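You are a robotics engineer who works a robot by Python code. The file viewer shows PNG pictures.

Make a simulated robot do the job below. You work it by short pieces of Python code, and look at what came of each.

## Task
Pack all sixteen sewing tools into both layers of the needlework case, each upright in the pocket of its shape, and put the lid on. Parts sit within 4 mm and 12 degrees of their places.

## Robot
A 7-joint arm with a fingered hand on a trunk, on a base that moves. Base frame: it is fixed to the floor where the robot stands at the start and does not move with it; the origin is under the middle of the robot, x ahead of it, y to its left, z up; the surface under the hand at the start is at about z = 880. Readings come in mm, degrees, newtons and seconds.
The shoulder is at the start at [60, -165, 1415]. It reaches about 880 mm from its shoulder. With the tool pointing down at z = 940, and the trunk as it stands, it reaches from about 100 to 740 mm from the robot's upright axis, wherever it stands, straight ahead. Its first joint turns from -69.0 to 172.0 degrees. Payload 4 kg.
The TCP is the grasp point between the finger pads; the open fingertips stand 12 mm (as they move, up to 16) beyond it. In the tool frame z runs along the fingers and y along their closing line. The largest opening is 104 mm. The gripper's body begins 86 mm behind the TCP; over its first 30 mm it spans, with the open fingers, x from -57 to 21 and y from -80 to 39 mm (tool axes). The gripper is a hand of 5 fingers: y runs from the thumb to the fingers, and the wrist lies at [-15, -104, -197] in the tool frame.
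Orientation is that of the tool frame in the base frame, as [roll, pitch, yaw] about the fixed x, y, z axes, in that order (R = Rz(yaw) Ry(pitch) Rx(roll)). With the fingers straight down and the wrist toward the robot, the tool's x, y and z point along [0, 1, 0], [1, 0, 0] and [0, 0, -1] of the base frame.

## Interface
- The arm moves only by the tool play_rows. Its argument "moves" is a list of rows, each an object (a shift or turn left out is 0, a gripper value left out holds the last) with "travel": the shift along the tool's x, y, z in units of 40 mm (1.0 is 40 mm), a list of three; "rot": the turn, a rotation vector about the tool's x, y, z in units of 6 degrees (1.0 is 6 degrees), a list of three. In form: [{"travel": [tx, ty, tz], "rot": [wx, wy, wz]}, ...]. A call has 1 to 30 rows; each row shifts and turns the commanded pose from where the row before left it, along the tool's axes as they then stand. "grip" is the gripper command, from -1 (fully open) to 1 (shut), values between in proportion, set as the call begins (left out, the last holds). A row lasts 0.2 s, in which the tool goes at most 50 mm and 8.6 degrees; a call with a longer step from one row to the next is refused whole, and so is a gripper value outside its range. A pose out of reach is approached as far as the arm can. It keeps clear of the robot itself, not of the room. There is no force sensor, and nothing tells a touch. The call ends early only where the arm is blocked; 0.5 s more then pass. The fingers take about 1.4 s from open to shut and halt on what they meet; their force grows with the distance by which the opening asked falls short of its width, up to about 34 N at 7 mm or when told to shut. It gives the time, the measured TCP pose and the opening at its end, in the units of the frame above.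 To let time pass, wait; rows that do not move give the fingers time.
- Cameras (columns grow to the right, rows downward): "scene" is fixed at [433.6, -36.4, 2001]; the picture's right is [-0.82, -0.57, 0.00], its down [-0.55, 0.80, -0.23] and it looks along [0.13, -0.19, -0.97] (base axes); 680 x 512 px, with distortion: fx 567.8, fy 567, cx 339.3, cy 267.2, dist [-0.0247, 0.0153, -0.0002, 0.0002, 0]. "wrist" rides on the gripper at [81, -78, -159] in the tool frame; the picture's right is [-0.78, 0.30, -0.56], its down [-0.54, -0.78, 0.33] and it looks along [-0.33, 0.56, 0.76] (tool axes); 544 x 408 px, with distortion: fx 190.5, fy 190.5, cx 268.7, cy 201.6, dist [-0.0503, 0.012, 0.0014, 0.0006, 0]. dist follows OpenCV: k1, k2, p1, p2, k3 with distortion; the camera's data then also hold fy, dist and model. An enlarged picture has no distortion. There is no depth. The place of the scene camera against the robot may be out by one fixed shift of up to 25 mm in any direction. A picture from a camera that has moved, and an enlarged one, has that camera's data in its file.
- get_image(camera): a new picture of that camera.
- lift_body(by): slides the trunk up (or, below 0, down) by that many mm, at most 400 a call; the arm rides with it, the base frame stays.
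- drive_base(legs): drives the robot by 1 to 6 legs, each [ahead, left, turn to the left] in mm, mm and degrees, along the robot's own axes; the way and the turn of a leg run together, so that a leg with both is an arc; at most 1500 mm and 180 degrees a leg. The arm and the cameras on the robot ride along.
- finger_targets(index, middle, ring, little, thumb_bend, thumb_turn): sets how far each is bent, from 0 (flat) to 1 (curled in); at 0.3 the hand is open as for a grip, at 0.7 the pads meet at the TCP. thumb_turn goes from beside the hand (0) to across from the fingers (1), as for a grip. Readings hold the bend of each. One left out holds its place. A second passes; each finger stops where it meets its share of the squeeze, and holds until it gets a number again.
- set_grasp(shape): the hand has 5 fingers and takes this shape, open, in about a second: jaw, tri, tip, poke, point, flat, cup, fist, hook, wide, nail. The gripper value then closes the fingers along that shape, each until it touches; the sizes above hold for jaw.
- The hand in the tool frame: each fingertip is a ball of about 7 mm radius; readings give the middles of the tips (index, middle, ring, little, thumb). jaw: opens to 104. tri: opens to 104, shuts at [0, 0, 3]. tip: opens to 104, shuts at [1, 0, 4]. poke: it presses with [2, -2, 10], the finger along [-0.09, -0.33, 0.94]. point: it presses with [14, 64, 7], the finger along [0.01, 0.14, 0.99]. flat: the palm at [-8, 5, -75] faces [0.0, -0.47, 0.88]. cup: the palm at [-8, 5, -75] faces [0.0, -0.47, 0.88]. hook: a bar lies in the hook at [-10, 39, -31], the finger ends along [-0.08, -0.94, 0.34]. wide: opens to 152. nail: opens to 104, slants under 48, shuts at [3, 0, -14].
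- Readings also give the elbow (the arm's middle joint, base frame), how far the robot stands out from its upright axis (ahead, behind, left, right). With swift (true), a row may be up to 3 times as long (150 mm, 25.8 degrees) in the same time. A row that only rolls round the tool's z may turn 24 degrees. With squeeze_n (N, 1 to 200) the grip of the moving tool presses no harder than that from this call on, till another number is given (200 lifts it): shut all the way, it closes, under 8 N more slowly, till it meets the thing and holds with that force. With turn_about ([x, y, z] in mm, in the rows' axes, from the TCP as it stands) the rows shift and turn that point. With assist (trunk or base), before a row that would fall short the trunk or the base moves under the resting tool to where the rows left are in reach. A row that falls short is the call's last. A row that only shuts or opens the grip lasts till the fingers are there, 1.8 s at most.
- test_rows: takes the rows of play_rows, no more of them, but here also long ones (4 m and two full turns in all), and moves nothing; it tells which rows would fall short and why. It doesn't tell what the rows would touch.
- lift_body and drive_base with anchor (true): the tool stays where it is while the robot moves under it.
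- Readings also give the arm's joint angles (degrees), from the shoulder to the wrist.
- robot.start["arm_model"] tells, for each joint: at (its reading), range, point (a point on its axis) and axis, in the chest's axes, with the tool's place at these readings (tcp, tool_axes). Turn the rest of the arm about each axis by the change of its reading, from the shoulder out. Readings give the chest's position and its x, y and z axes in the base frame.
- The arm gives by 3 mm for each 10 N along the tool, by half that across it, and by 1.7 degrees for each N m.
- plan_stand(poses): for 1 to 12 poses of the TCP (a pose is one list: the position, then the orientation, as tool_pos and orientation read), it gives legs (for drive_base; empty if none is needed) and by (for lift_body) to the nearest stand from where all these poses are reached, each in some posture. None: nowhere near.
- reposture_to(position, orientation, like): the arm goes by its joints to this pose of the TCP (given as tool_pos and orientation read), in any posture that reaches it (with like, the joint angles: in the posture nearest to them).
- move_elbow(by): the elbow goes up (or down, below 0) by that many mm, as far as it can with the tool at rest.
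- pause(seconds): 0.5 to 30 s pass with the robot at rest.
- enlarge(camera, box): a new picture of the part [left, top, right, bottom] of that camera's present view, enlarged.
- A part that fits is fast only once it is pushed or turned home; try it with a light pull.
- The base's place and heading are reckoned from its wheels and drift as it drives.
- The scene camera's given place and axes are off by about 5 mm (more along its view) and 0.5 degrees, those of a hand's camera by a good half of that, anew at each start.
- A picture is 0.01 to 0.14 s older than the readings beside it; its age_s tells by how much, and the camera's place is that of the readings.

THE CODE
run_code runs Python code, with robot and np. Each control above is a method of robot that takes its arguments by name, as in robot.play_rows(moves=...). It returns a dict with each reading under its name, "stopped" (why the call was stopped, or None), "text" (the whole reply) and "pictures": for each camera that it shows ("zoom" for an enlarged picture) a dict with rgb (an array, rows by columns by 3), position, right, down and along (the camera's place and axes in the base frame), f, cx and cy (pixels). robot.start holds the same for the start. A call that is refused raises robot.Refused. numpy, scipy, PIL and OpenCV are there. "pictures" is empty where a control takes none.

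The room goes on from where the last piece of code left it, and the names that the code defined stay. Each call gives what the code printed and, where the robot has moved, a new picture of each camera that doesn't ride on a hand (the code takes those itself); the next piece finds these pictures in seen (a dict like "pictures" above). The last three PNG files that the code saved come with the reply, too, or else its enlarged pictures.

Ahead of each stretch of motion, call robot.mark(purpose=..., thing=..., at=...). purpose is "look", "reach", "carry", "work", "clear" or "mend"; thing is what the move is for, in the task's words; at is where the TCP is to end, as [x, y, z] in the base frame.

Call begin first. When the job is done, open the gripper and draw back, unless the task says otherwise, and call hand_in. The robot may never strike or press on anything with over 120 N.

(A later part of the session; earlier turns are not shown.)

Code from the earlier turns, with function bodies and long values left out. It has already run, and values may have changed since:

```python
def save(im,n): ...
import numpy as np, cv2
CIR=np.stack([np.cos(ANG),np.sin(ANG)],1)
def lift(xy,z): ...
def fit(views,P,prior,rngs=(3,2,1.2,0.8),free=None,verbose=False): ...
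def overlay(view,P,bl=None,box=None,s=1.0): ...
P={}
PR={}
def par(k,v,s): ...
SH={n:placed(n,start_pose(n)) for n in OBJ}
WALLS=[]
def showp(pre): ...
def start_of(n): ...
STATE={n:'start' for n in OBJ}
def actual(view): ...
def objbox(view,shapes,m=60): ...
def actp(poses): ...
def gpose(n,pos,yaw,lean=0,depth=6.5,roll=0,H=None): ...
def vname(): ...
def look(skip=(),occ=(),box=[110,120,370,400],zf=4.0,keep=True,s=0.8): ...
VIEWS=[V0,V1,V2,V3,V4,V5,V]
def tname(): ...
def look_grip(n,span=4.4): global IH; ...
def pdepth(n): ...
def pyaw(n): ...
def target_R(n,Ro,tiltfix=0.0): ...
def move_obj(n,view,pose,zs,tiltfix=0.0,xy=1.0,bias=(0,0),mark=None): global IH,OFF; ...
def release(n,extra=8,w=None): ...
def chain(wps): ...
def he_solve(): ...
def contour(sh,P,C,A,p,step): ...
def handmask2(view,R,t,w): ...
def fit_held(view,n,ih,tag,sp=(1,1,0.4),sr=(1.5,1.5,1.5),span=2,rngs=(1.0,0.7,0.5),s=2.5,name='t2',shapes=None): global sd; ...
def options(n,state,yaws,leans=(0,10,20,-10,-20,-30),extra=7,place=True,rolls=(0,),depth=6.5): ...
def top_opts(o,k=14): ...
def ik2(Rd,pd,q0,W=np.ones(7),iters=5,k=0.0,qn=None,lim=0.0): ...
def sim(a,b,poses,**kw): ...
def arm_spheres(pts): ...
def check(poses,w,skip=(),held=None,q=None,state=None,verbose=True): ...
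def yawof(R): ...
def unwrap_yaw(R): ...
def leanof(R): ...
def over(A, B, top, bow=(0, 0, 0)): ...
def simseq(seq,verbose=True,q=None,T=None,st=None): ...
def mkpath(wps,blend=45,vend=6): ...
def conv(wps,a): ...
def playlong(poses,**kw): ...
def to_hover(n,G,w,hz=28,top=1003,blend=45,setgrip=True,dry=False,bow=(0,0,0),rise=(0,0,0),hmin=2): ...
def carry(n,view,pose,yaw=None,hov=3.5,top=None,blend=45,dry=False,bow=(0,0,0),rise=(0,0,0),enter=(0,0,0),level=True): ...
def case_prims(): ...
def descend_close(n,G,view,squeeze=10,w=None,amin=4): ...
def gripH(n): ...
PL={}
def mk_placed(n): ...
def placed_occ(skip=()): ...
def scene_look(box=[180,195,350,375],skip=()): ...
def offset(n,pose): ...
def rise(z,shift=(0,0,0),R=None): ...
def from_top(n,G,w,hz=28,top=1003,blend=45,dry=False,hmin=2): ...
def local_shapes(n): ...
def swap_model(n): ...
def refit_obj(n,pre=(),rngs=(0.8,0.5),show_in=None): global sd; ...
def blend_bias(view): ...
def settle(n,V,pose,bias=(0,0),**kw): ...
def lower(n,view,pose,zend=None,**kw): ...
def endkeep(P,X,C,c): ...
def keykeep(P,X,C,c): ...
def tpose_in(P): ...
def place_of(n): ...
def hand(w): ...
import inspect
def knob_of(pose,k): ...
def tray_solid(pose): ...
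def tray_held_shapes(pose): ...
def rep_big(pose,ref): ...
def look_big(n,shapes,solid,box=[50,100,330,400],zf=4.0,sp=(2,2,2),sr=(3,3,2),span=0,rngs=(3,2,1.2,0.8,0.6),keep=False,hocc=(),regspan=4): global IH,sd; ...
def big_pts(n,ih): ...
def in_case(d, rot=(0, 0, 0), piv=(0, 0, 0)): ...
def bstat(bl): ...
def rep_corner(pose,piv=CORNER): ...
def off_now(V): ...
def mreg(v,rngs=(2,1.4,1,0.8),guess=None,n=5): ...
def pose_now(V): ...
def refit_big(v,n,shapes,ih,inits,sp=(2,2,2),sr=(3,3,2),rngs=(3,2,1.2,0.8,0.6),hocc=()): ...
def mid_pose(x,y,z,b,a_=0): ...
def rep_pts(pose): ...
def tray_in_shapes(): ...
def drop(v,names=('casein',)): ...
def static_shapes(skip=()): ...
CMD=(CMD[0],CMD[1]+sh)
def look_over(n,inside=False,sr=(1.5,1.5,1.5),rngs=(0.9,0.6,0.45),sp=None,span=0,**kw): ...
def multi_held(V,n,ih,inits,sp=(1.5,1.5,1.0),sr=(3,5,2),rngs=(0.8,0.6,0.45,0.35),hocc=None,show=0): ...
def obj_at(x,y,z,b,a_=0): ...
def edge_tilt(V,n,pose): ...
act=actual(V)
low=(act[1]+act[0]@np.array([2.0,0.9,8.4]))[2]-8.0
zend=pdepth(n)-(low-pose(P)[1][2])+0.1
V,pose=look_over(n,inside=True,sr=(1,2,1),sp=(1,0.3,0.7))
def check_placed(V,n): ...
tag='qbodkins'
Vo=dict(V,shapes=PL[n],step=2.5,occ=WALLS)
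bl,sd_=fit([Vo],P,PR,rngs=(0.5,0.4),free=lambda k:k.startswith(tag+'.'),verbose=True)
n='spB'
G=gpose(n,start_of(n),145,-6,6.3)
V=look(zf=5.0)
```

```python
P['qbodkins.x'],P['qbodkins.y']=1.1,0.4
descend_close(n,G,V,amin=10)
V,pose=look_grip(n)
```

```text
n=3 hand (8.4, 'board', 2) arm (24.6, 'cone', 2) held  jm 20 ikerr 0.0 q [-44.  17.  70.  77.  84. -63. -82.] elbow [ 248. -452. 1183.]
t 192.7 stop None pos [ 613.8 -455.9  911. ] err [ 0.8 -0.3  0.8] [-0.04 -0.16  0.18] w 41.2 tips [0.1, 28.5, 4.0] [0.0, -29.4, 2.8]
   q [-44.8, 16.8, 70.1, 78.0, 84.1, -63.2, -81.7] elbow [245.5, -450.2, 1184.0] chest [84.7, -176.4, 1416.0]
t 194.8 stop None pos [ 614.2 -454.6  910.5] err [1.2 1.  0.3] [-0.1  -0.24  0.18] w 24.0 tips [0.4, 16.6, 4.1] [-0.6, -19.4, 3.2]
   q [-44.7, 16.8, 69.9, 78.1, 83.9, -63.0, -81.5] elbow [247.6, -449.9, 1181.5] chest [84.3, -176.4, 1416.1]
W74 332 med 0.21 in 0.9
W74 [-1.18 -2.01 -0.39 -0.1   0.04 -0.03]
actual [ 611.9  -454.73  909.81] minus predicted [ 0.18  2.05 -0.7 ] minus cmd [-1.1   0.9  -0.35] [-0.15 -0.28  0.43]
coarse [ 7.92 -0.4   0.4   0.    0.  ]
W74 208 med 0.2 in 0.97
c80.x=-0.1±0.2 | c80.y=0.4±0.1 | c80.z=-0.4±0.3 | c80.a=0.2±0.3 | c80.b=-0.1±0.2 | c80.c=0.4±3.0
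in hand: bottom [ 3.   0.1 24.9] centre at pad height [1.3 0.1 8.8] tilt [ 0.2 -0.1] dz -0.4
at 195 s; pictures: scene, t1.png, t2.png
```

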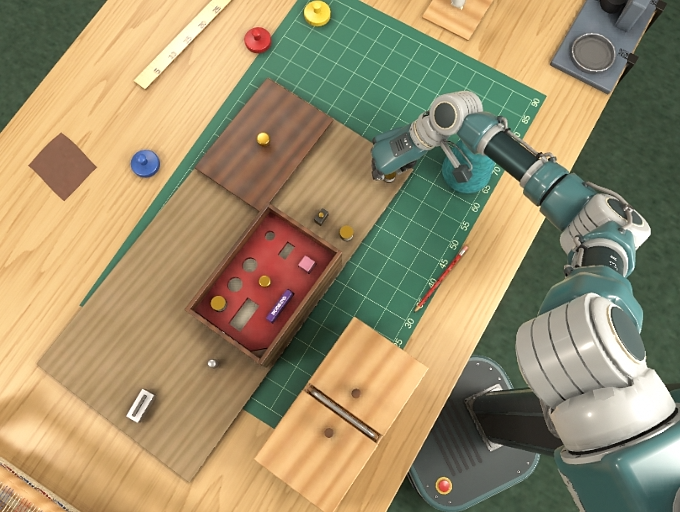

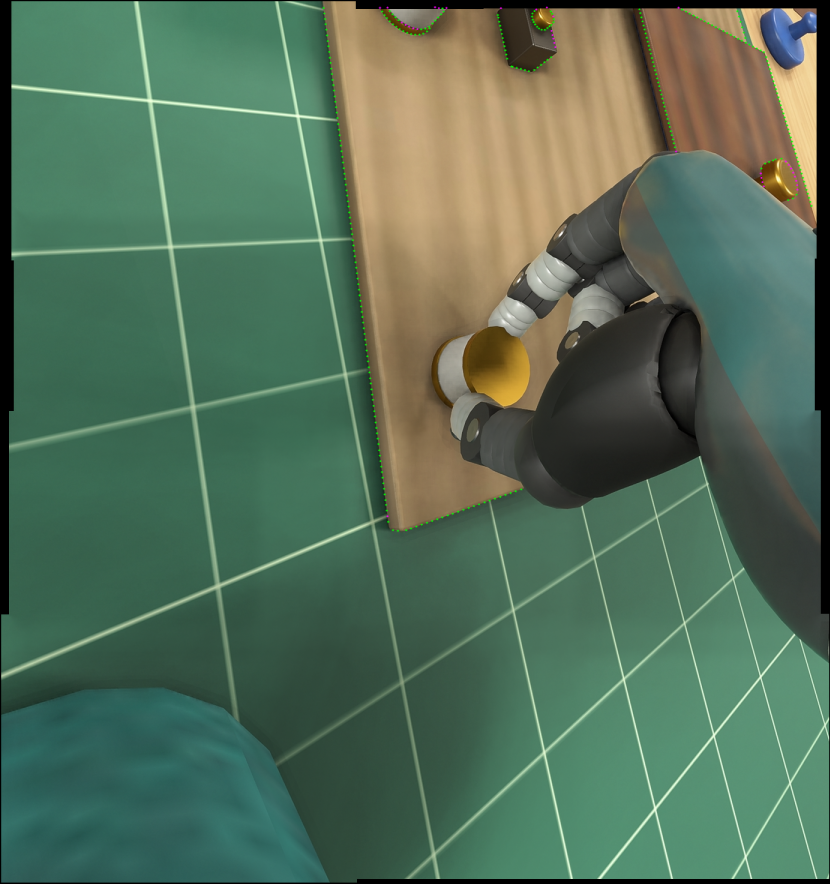

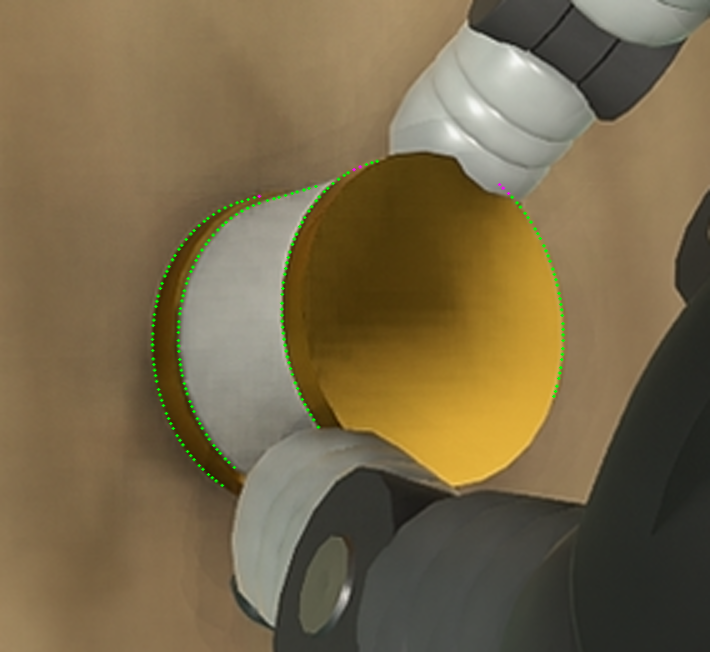

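```python
print(top_opts(options(n,STATE,range(134,156,3),leans=(-6,)),8))
carry(n,V,pose,yaw=143,level=False)
V,pose=look_over(n)
```

```text
140/-6/0:8.2wall 143/-6/0:7.9spC 137/-6/0:6.9wall 146/-6/0:6.8spC 149/-6/0:5.8spC 134/-6/0:5.6wall 152/-6/0:4.9spC 155/-6/0:4.1spC
n=16 hand (12.2, 'wall', 15) arm (37.2, 'cone', 0) held (19.2, 'wall', 15) jm 14 ikerr 0.0 q [-16.  33.  31.  96.  41. -60. -18.] elbow [ 390. -350. 1141.]
t 199.1 stop None pos [718.6 -83.  966.5] err [ 0.3 -0.1  0. ] [0.18 0.09 0.45] w 23.8 tips [0.4, 16.6, 4.1] [-0.6, -19.4, 3.2]
   q [-15.7, 31.8, 32.3, 97.1, 40.7, -61.1, -18.8] elbow [385.1, -347.9, 1135.7] chest [85.4, -174.0, 1414.8]
W75 1207 med 0.19 in 0.86
W75 [-0.53 -0.26 -0.73  0.01  0.06 -0.07]
actual [717.54 -83.27 967.12] minus predicted [ 0.25 -0.07 -0.57] minus cmd [-0.79 -0.41  0.66] [ 0.13 -0.1   0.54]
W75 206 med 0.17 in 0.94
c81.x=-0.1±0.2 | c81.y=0.1±0.0 | c81.z=-0.1±0.2 | c81.a=-0.1±0.3 | c81.b=0.0±0.2 | c81.c=-0.1±1.4
spB bottom - pocket floor [1.700e-01 1.000e-02 1.284e+01] tilt [ 0.2 -0. ] yaw -
at 199 s; pictures: scene, t1.png, t2.png
```

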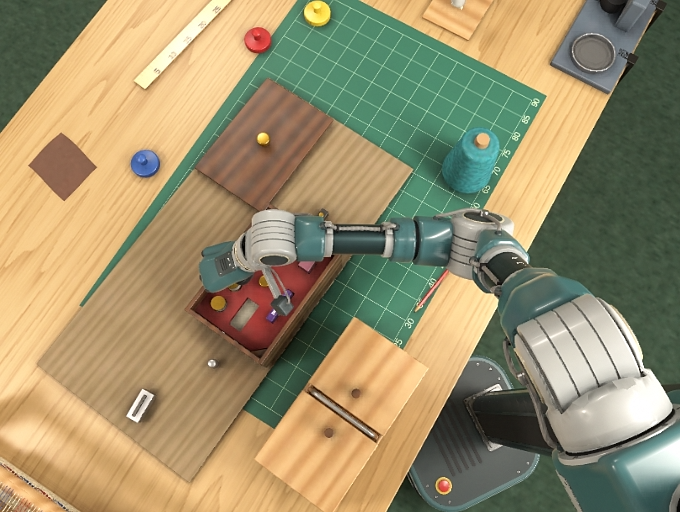

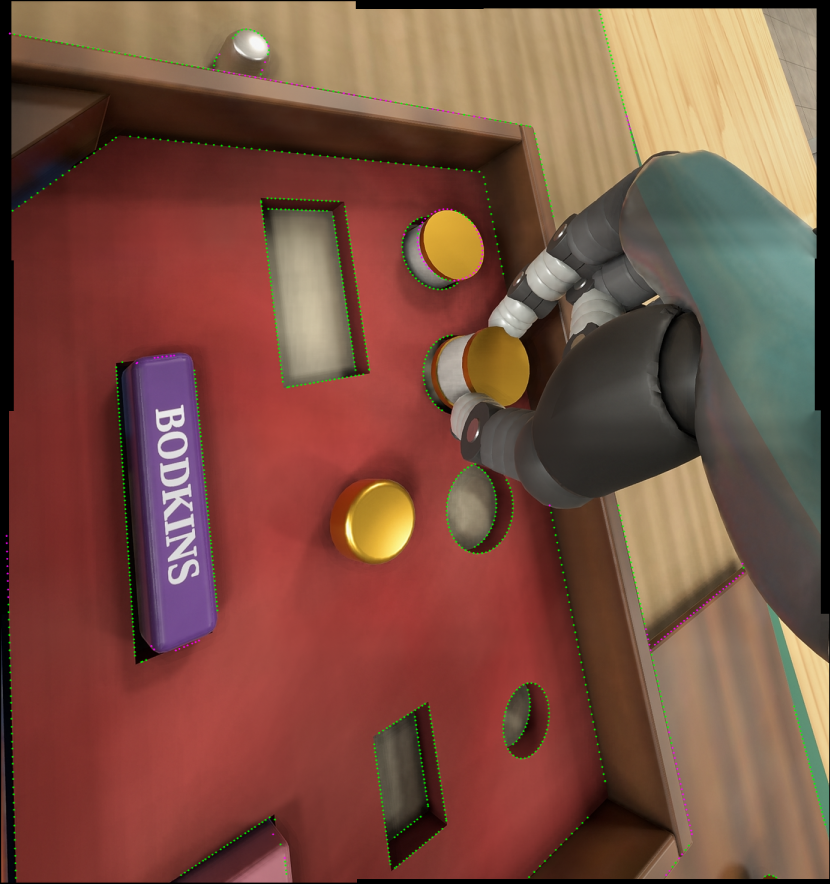

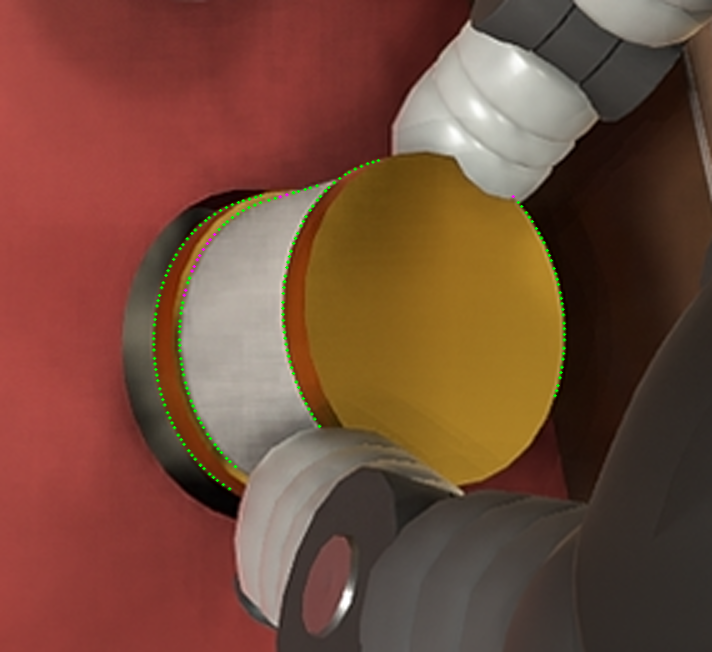

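```python
VO1=V
lower(n,V,pose,bias=blend_bias(V))
V,pose=look_over(n,inside=True,sr=(4,4,2))
```

```text
zs [12.  10.9  9.2  6.6  4.   1.4]
n=6 hand (8.5, 'spC', 5) arm (143.9, 'sewbox', 5) held  jm 48 ikerr 0.0 q [-15.  31.  32.  95.  41. -59. -20.] elbow [ 386. -345. 1136.]
t 200.6 stop None pos [717.8 -81.9 956.2] err [-0.4  1.   1.1] [0.11 0.15 0.44] w 23.8 tips [0.4, 16.6, 4.1] [-0.6, -19.4, 3.2]
   q [-15.6, 31.2, 31.7, 95.8, 40.5, -59.7, -19.4] elbow [380.5, -345.8, 1137.1] chest [85.6, -173.8, 1414.8]
W76 1160 med 0.19 in 0.87
W76 [-0.12 -1.36 -0.76 -0.07 -0.01  0.07]
actual [717.08 -83.7  956.75] minus predicted [-0.25 -0.43  0.72] minus cmd [-1.15 -0.81  1.68] [ 0.08 -0.03  0.54]
W76 101 med 0.08 in 0.98
c82.x=-0.1±0.7 | c82.y=0.0±0.1 | c82.z=0.1±0.7 | c82.a=0.1±0.4 | c82.b=0.1±0.6 | c82.c=-0.1±1.9
spB bottom - pocket floor [-0.39 -0.4   2.52] tilt [0.2 0.1] yaw -
at 201 s; pictures: scene, t1.png, t2.png
```

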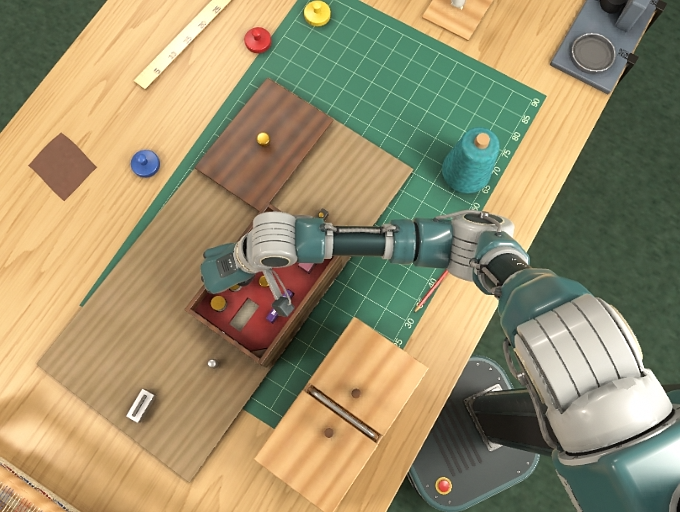

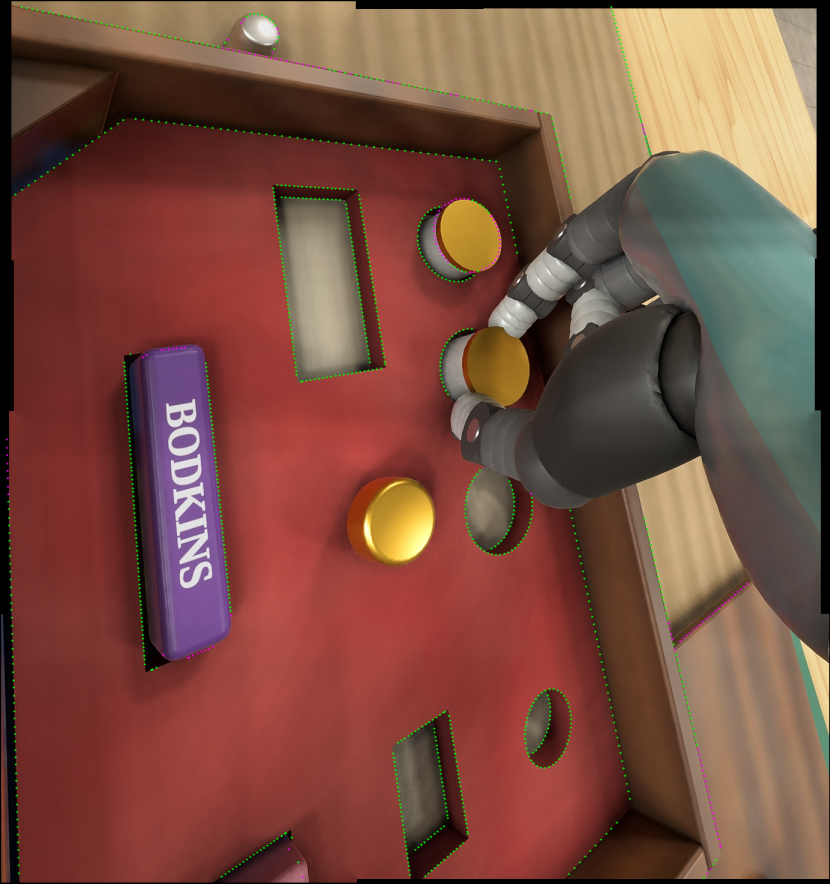

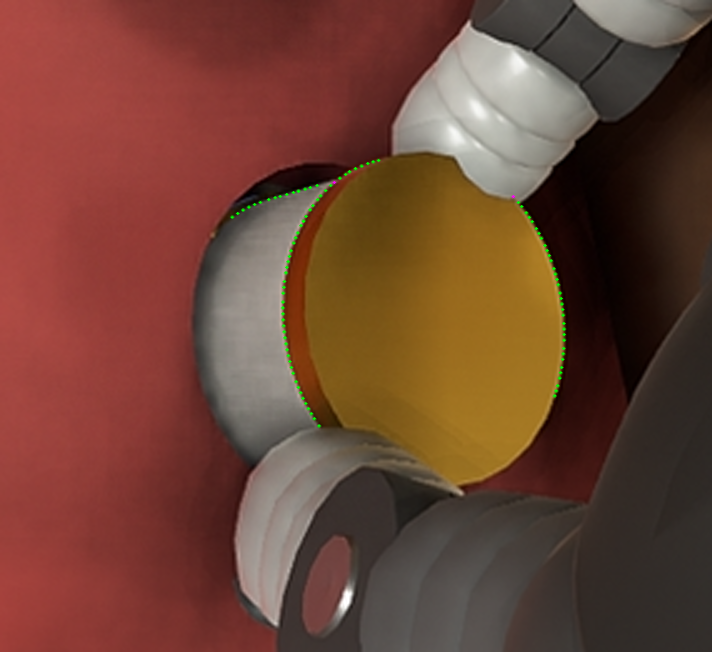

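```python
assert check(actp([CMD]),38)[0][0]>3
release(n,w=27,extra=11)
n='spA'; G=gpose(n,start_of(n),124,-6,6.3)
to_hover(n,G,38,setgrip=False)
V=look(zf=5.0)
```

```text
n=1 hand (7.4, 'spC', 0) arm (143.8, 'sewbox', 0) held  jm 49 ikerr 0.0 q [-15.  31.  32.  95.  41. -59. -20.] elbow [ 386. -344. 1136.]
t 202.1 stop None pos [718.  -81.9 956.6] err [-0.2  1.   1.5] [0.18 0.09 0.45] w 37.9 tips [-0.3, 26.1, 3.2] [-0.4, -26.4, 3.1]
   q [-15.6, 31.2, 31.7, 95.9, 40.5, -59.7, -19.4] elbow [380.5, -345.8, 1137.1] chest [85.5, -173.9, 1414.8]
n=11 hand (8.8, 'spB', 0) arm (150.7, 'cone', 10) held  jm 22 ikerr 0.0 q [-42.   9.  55. 109.  47. -52. -25.] elbow [ 208. -424. 1161.]
t 205.3 stop None pos [ 611.8 -301.1  937.4] err [-0.8 -0.2 -0.1] [ 0.27 -0.25  0.2 ] w 38.2 tips [-0.3, 26.1, 3.2] [-0.4, -26.4, 3.1]
   q [-41.5, 8.6, 55.9, 109.5, 46.8, -52.4, -25.0] elbow [208.7, -421.1, 1158.3] chest [83.9, -174.8, 1414.8]
W77 696 med 0.26 in 0.89
W77 [-1.88 -0.2  -0.84 -0.16 -0.01 -0.08]
actual [ 609.79 -301.97  937.23] minus predicted [-0.06 -0.98 -0.87] minus cmd [-2.8  -1.05 -0.31] [ 0.08 -0.31  0.24]
at 205 s; pictures: scene, t1.png
```

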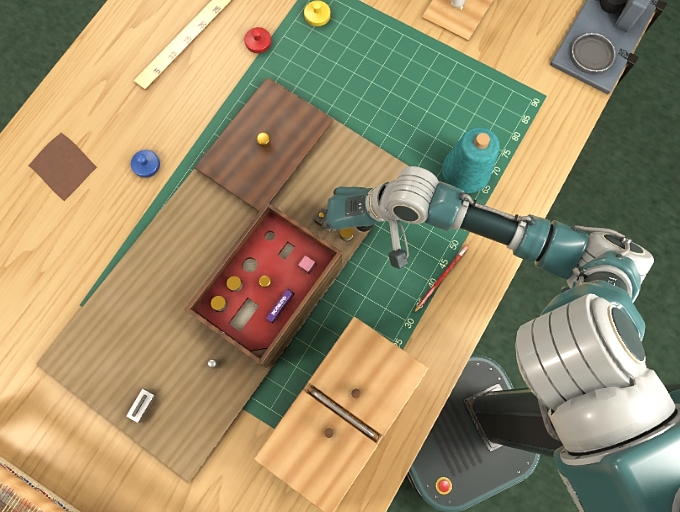

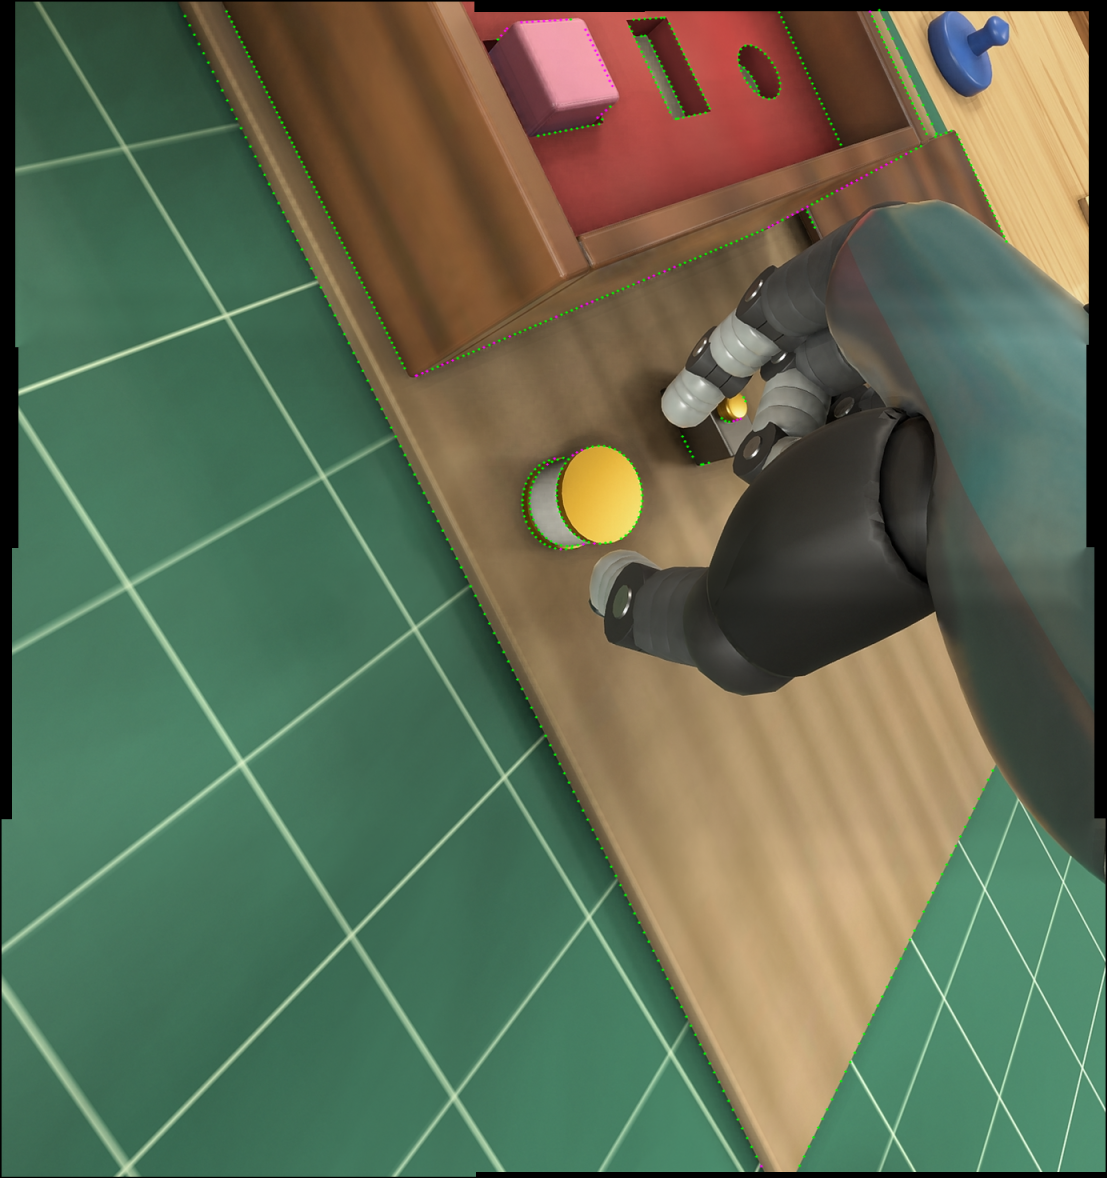

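```python
descend_close(n,G,V)
V,pose=look_grip(n)
```

```text
n=3 hand (8.3, 'board', 2) arm (138.0, 'wall', 2) held  jm 25 ikerr 0.0 q [-40.   8.  54. 105.  46. -49. -27.] elbow [ 209. -413. 1151.]
t 206.3 stop None pos [ 611.8 -300.5  909.9] err [-0.8 -0.6 -0.5] [ 0.3  -0.28  0.25] w 38.2 tips [-0.3, 26.1, 3.2] [-0.4, -26.4, 3.1]
   q [-40.1, 8.3, 53.9, 105.2, 46.5, -48.9, -27.3] elbow [206.1, -409.4, 1152.1] chest [83.9, -174.8, 1414.8]
t 207.8 stop None pos [ 611.9 -300.4  910.1] err [-0.7 -0.5 -0.3] [ 0.14 -0.39  0.15] w 22.2 tips [0.0, 17.3, 3.6] [0.3, -19.8, 2.6]
   q [-40.1, 8.3, 53.9, 105.2, 46.5, -48.9, -27.3] elbow [206.1, -409.4, 1152.1] chest [83.9, -174.7, 1414.8]
W78 492 med 0.18 in 0.87
W78 [-1.55 -0.76 -0.98 -0.1  -0.12 -0.1 ]
actual [ 610.5  -301.18  909.97] minus predicted [ 0.62 -0.71 -0.6 ] minus cmd [-2.14 -1.23 -0.41] [ 0.09 -0.43  0.22]
coarse [7.66 0.   0.   0.   0.  ]
W78 210 med 0.21 in 0.97
c83.x=0.2±0.2 | c83.y=0.0±0.1 | c83.z=0.1±0.3 | c83.a=0.1±0.3 | c83.b=-0.5±0.3 | c83.c=0.1±3.1
in hand: bottom [ 4.2  0.7 24.5] centre at pad height [2.5 0.6 8.5] tilt [ 0.1 -0.5] dz 0.1
at 208 s; pictures: scene, t1.png, t2.png
```

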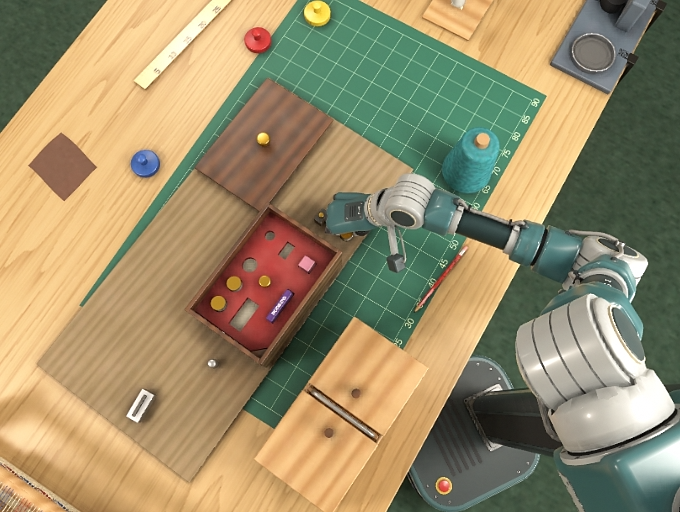

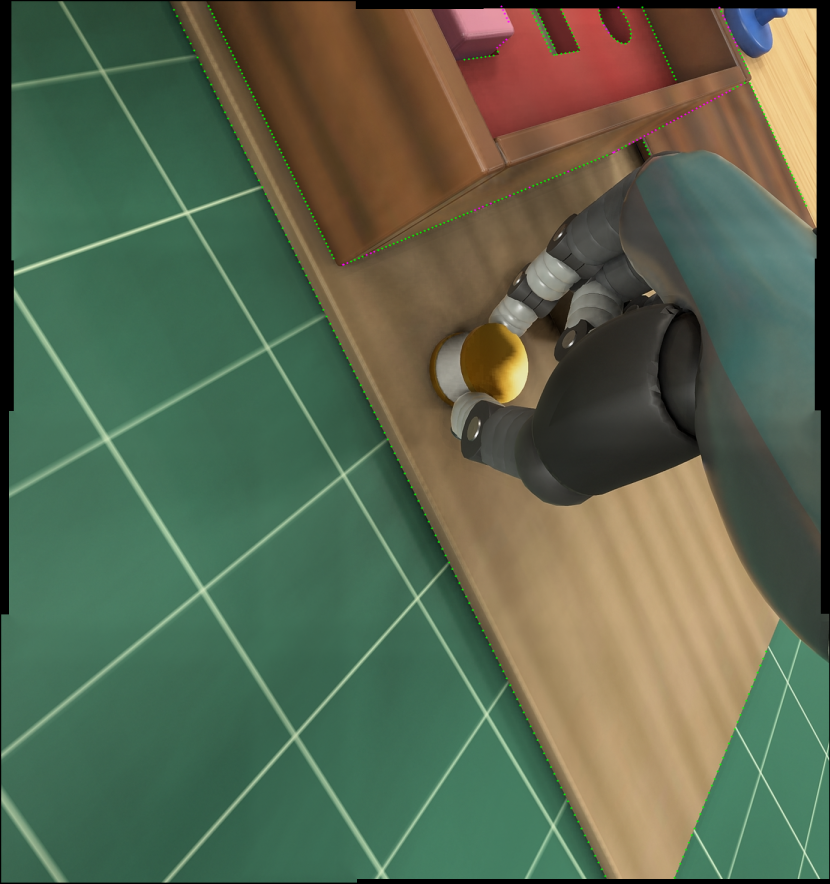

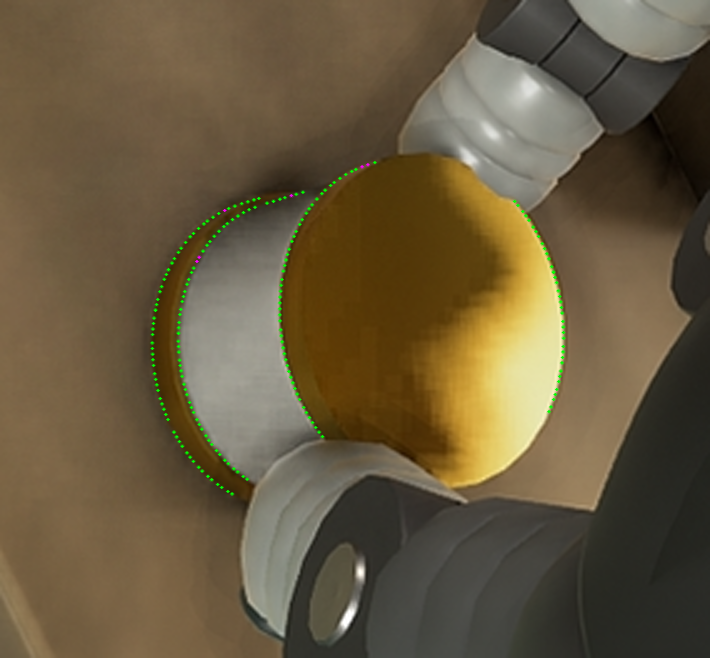

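```python
carry(n,V,pose,yaw=142,level=False)
V,pose=look_over(n)
```

```text
n=12 hand (11.3, 'wall', 11) arm (144.5, 'cone', 0) held (19.3, 'wall', 11) jm 22 ikerr 0.0 q [-22.  32.  38.  97.  46. -59. -22.] elbow [ 375. -376. 1150.]
t 211.2 stop None pos [ 718.7 -130.6  967.2] err [-0.8  0.4  0.7] [ 0.32 -0.04  0.39] w 21.9 tips [0.0, 17.3, 3.6] [0.3, -19.8, 2.6]
   q [-22.1, 31.8, 38.2, 97.6, 46.0, -59.4, -22.5] elbow [371.4, -374.4, 1144.7] chest [85.4, -173.5, 1415.6]
W79 1196 med 0.22 in 0.83
W79 [ 0.83 -1.19 -1.33 -0.01 -0.04 -0.05]
actual [ 718.74 -131.04  966.77] minus predicted [ 0.34  0.46 -0.61] minus cmd [-0.72 -0.03  0.31] [ 0.23 -0.14  0.55]
W79 209 med 0.13 in 0.97
c84.x=-0.1±0.2 | c84.y=0.1±0.0 | c84.z=0.1±0.2 | c84.a=-0.1±0.3 | c84.b=0.2±0.2 | c84.c=-0.0±1.4
spA bottom - pocket floor [ 0.2   0.63 12.94] tilt [ 0.2 -0.2] yaw -
at 211 s; pictures: scene, t1.png, t2.png
```

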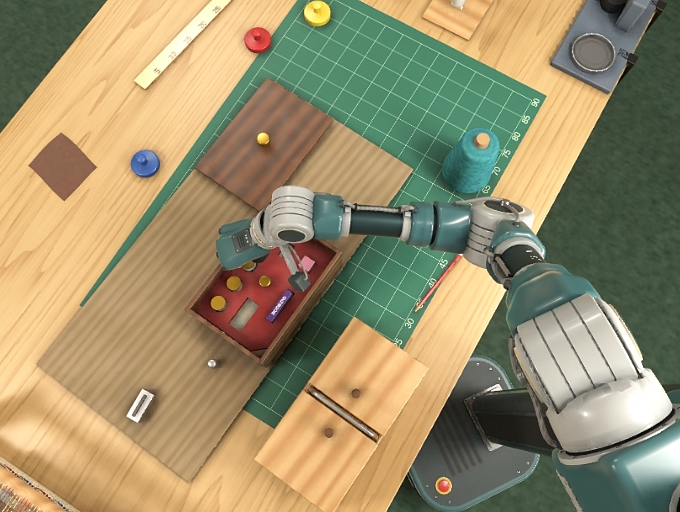

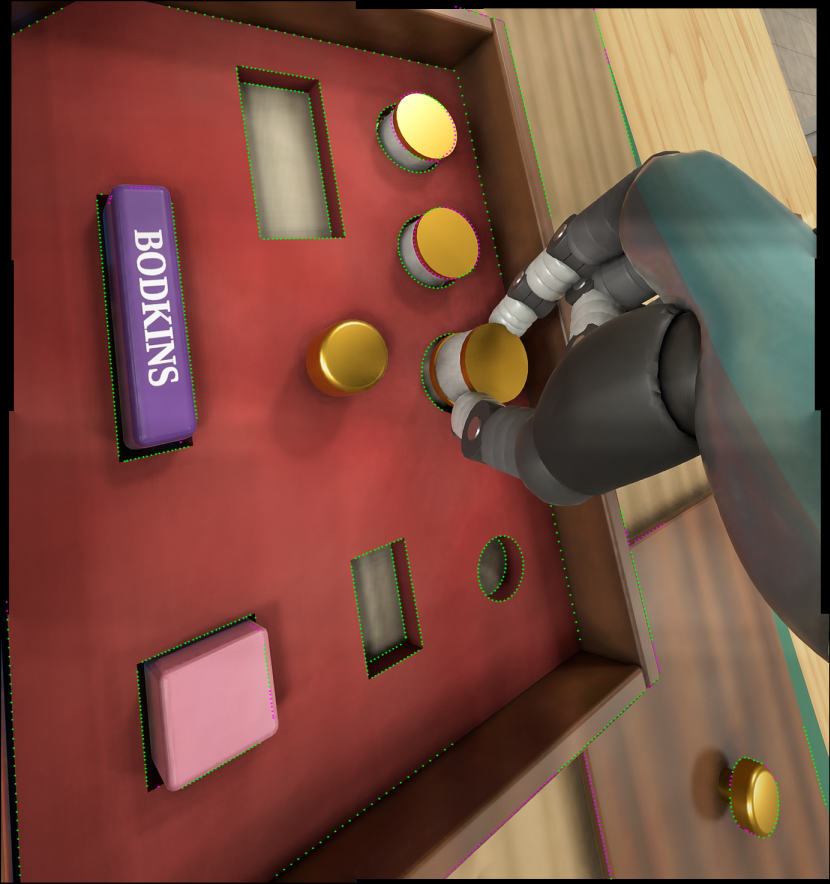

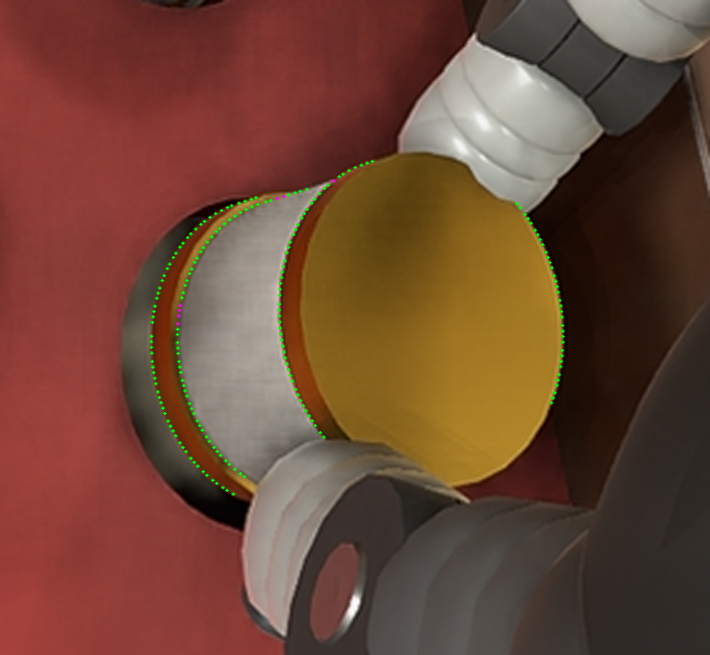

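```python
VO2=V
lower(n,V,pose,bias=blend_bias(V))
V,pose=look_over(n,inside=True,sr=(4,4,2))
```

```text
zs [12.1 10.9  9.2  6.8  4.3  1.9]
n=6 hand (9.9, 'wall', 5) arm (138.7, 'wall', 5) held  jm 44 ikerr 0.0 q [-22.  31.  37.  95.  47. -57. -24.] elbow [ 372. -372. 1146.]
t 212.7 stop None pos [ 717.9 -131.8  957.1] err [-1.5 -0.4  1.7] [ 0.32 -0.04  0.39] w 21.9 tips [0.0, 17.3, 3.6] [0.3, -19.8, 2.6]
   q [-22.0, 31.1, 37.5, 96.5, 45.8, -58.0, -23.3] elbow [371.4, -373.2, 1146.2] chest [85.4, -173.4, 1415.6]
W80 1179 med 0.21 in 0.84
W80 [ 0.36 -0.92  0.75 -0.07  0.05 -0.03]
actual [ 717.29 -131.71  956.68] minus predicted [-1.16  0.05  0.49] minus cmd [-2.11 -0.28  1.26] [ 0.25 -0.12  0.55]
W80 98 med 0.09 in 0.99
c85.x=-0.1±0.7 | c85.y=-0.0±0.1 | c85.z=0.1±0.7 | c85.a=-0.0±0.4 | c85.b=-0.1±0.6 | c85.c=0.0±1.9
spA bottom - pocket floor [-1.3  -0.06  3.  ] tilt [ 0.2 -0.3] yaw -
at 213 s; pictures: scene, t1.png, t2.png
```

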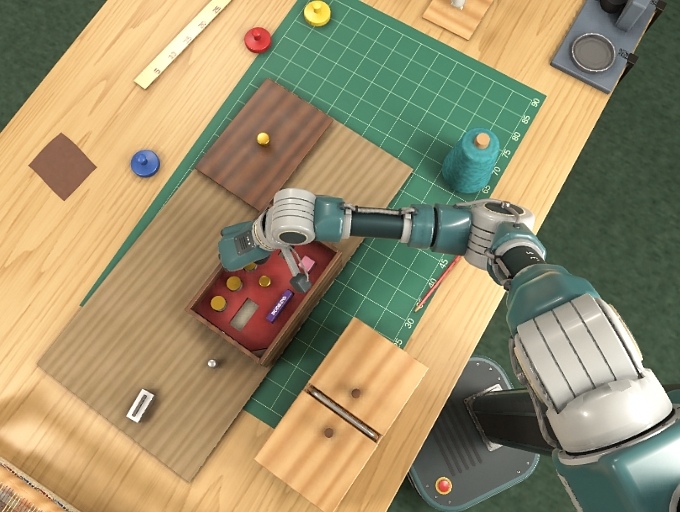

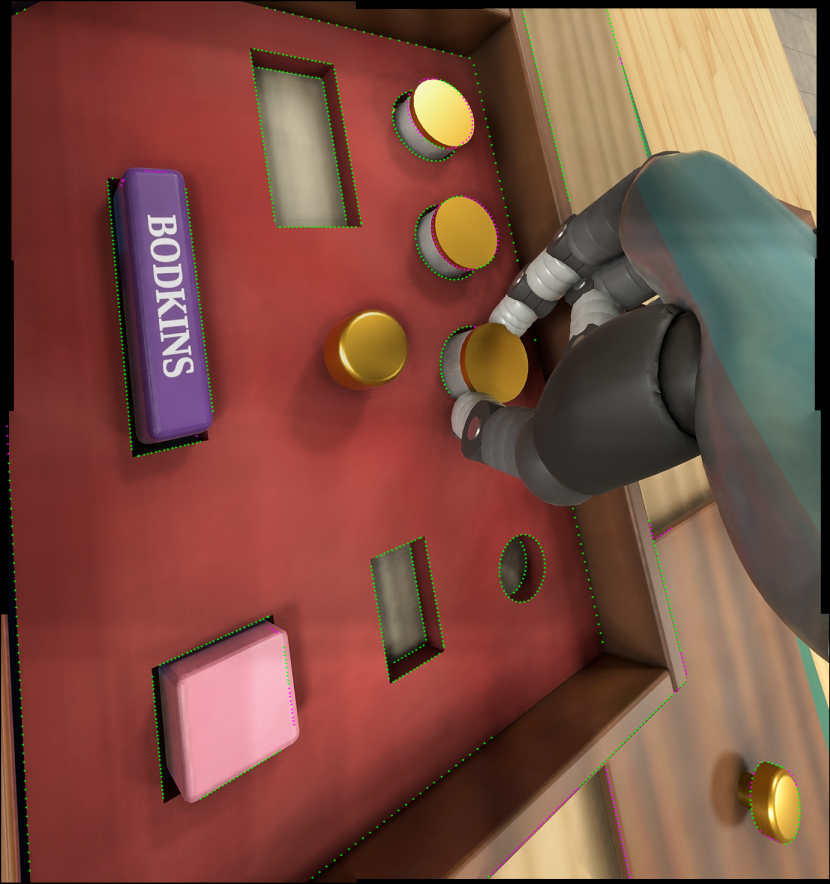

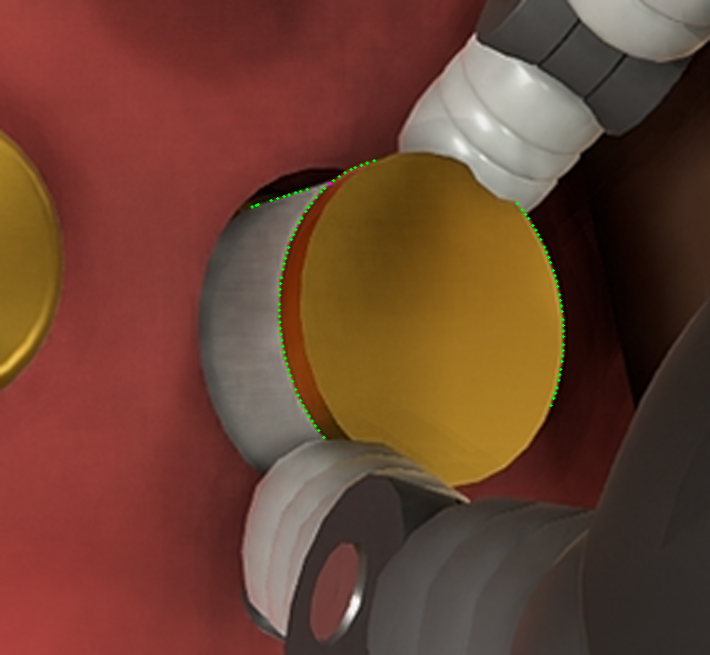

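```python
assert check(actp([CMD]),35)[0][0]>3
release(n,w=27,extra=8)
n='thimble'; G=gpose(n,start_of(n),148,-16,7.0)
to_hover(n,G,35,setgrip=False)
V=look(zf=5.0)
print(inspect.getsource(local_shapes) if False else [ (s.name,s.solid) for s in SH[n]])
bx=objbox(V,SH[n],60); print(bx)
im=V['p']['rgb'][int(bx[1]):int(bx[3]),int(bx[0]):int(bx[2])]; save(cv2.resize(im,None,fx=4,fy=4,interpolation=cv2.INTER_CUBIC),'t2')
```

```text
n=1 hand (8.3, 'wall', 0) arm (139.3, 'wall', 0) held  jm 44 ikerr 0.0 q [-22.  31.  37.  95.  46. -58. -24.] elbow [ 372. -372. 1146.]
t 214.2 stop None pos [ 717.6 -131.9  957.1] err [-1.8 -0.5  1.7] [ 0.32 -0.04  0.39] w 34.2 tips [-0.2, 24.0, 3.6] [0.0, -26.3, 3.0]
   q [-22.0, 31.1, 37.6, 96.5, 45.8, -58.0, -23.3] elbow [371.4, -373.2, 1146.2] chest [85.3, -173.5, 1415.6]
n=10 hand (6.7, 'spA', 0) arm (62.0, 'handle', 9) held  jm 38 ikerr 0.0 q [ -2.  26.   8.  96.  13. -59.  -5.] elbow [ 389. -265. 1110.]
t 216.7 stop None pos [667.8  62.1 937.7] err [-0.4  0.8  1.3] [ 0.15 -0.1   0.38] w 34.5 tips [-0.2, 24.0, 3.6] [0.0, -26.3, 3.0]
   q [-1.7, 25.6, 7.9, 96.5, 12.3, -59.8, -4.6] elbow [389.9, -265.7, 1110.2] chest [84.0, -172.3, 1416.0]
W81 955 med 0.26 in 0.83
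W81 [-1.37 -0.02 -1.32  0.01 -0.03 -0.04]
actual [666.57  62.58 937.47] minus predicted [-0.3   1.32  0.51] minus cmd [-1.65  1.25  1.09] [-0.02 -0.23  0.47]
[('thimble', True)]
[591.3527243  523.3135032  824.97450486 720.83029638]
at 217 s; pictures: scene, t1.png, t2.png
```

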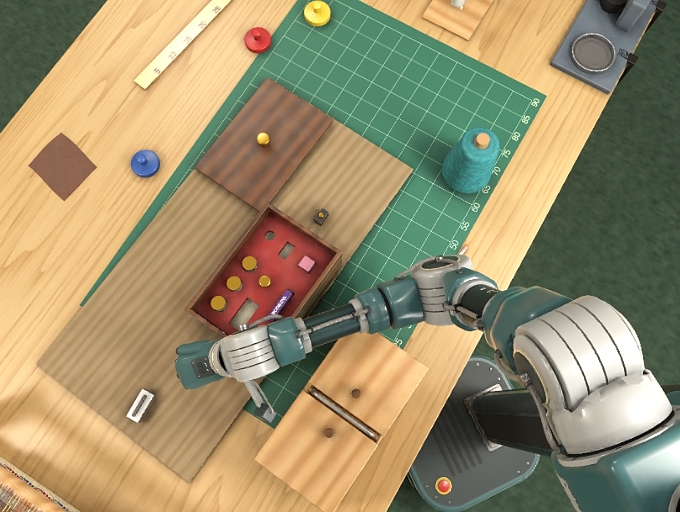

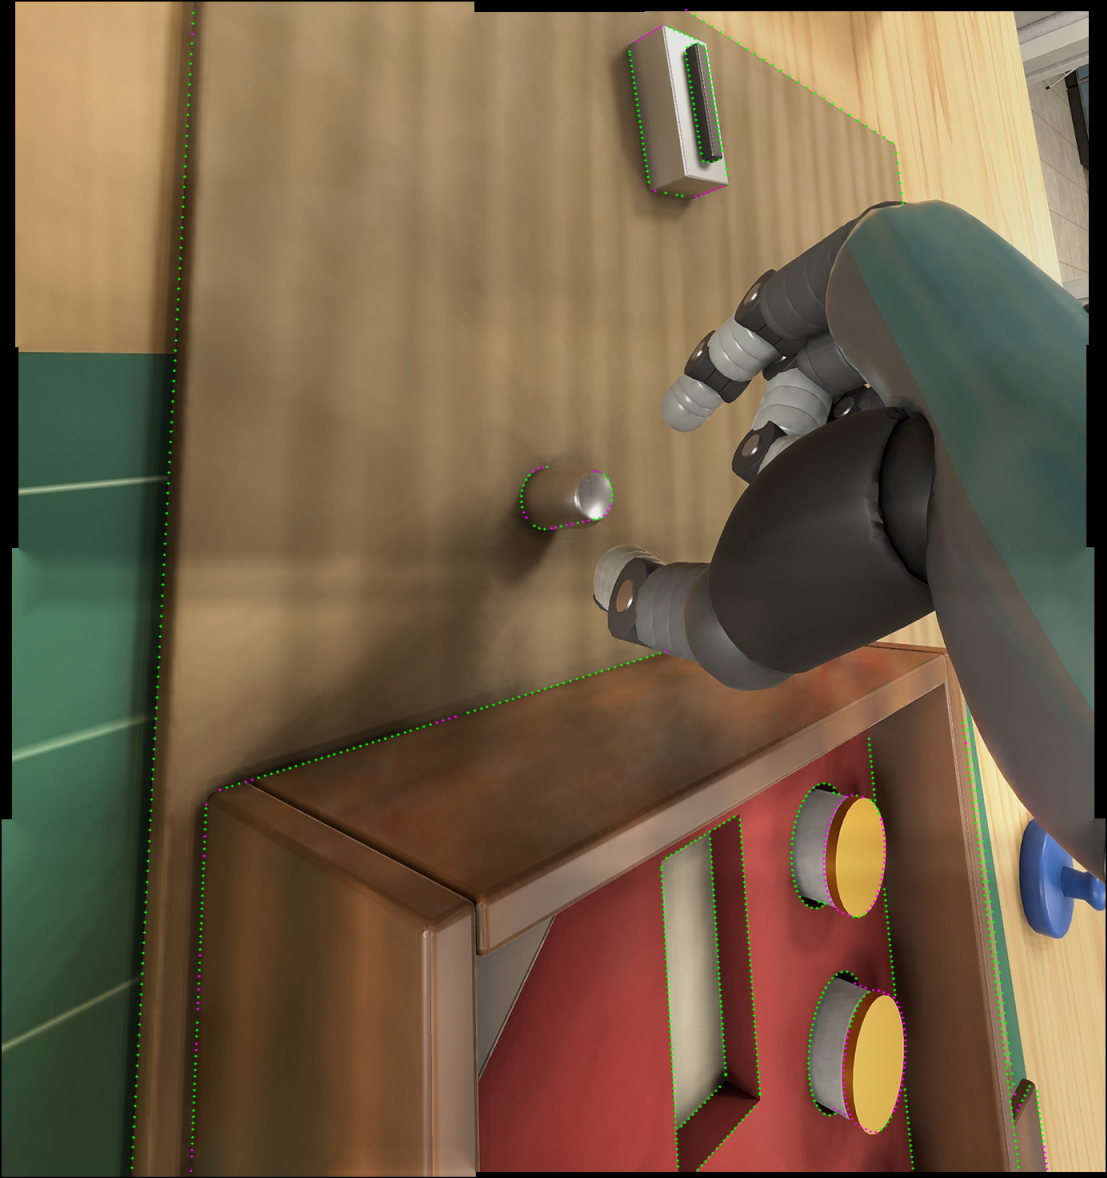

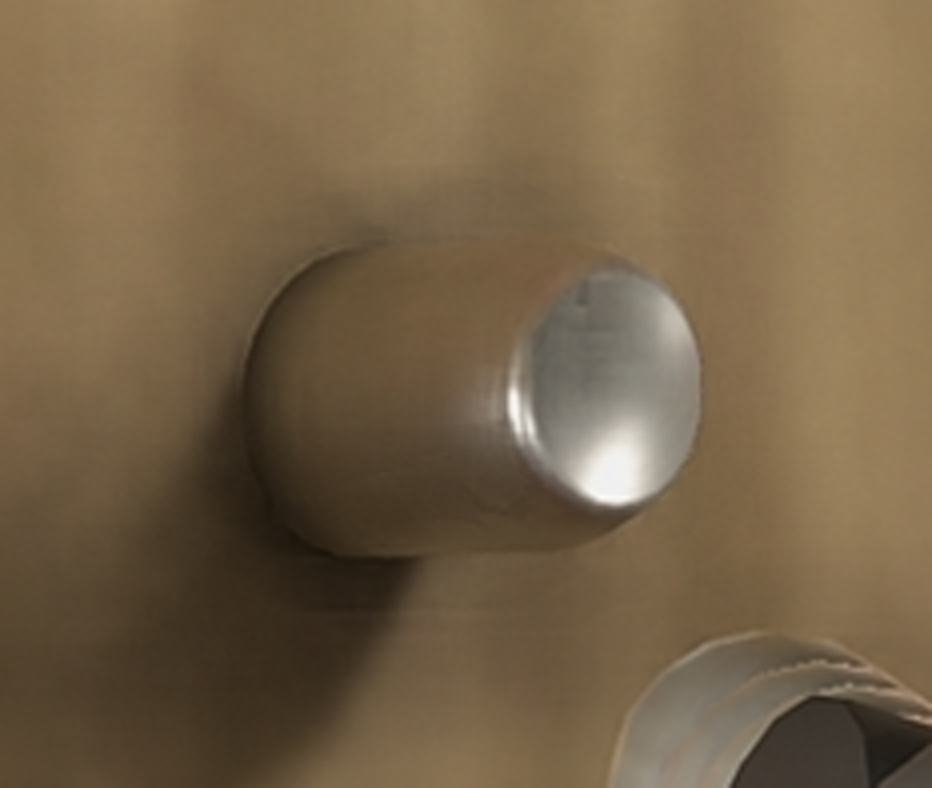

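```python
_ls3=local_shapes
par('thimble.W2',17.0,1.0); par('thimble.h2',17.0,2.0); par('thimble.Wt',12.8,1.0)
P['thimble.H']=22.0; P['thimble.W1']=13.6; P['thimble.W']=18.0
def local_shapes(n):
    if n!='thimble': return _ls3(n)
    return [('thimble',lambda P:(np.r_[lift(CIR*P['thimble.W']/2,0),lift(CIR*P['thimble.W2']/2,P['thimble.h2']),lift(CIR*P['thimble.W1']/2,P['thimble.H']-0.3)],0),True),
            ('thtop',lambda P:(lift(CIR*P['thimble.Wt']/2,P['thimble.H']),0),False)]
VIEWS.append(V); vs=swap_model('thimble'); print([v['name'] for v in vs])
vs=[dict(v,shapes=SH[n],step=3,occ=[]) for v in vs if v['name'] in ('W57','W62','W81') or v['name'].startswith('S')]
bl,sd=fit(vs,P,PR,rngs=(0.8,0.5,0.4),free=lambda k:k.startswith('thimble.'),verbose=True); showp('thimble')
ims=[overlay(v,P,bl,objbox(v,SH[n],20),4) for v in vs[-3:]]; h=max(i.shape[0] for i in ims)
save(np.hstack([np.pad(i,((0,h-i.shape[0]),(0,0),(0,0))) for i in ims]),'t2')
```

```text
['S0', 'W0', 'W1', 'W2', 'W3', 'W4', 'W11', 'W16', 'W21', 'W25', 'W30', 'W35', 'W40', 'W57', 'W62', 'W66', 'W81']
S0 109 med 0.79 in 0.65
W57 212 med 0.75 in 0.57
W62 185 med 0.46 in 0.72
W81 148 med 0.55 in 0.76
thimble.x=667.8±0.1 | thimble.y=61.7±0.0 | thimble.W=18.0±0.1 | thimble.H=21.6±0.1 | thimble.r=0.0 | thimble.W1=13.5±0.1 | thimble.W2=17.8±0.1 | thimble.h2=16.4±0.3 | thimble.Wt=13.0±0.1
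at 217 s; pictures: none, as the robot has not moved
```

```python
print([i.shape for i in ims],ims[0].dtype)
for i,im in enumerate(ims): save(im,'t%d'%(i+1))
```

```text
[(744, 752, 3), (620, 664, 3), (488, 616, 3)] uint8
at 217 s; pictures: t1.png, t2.png, t3.png
```

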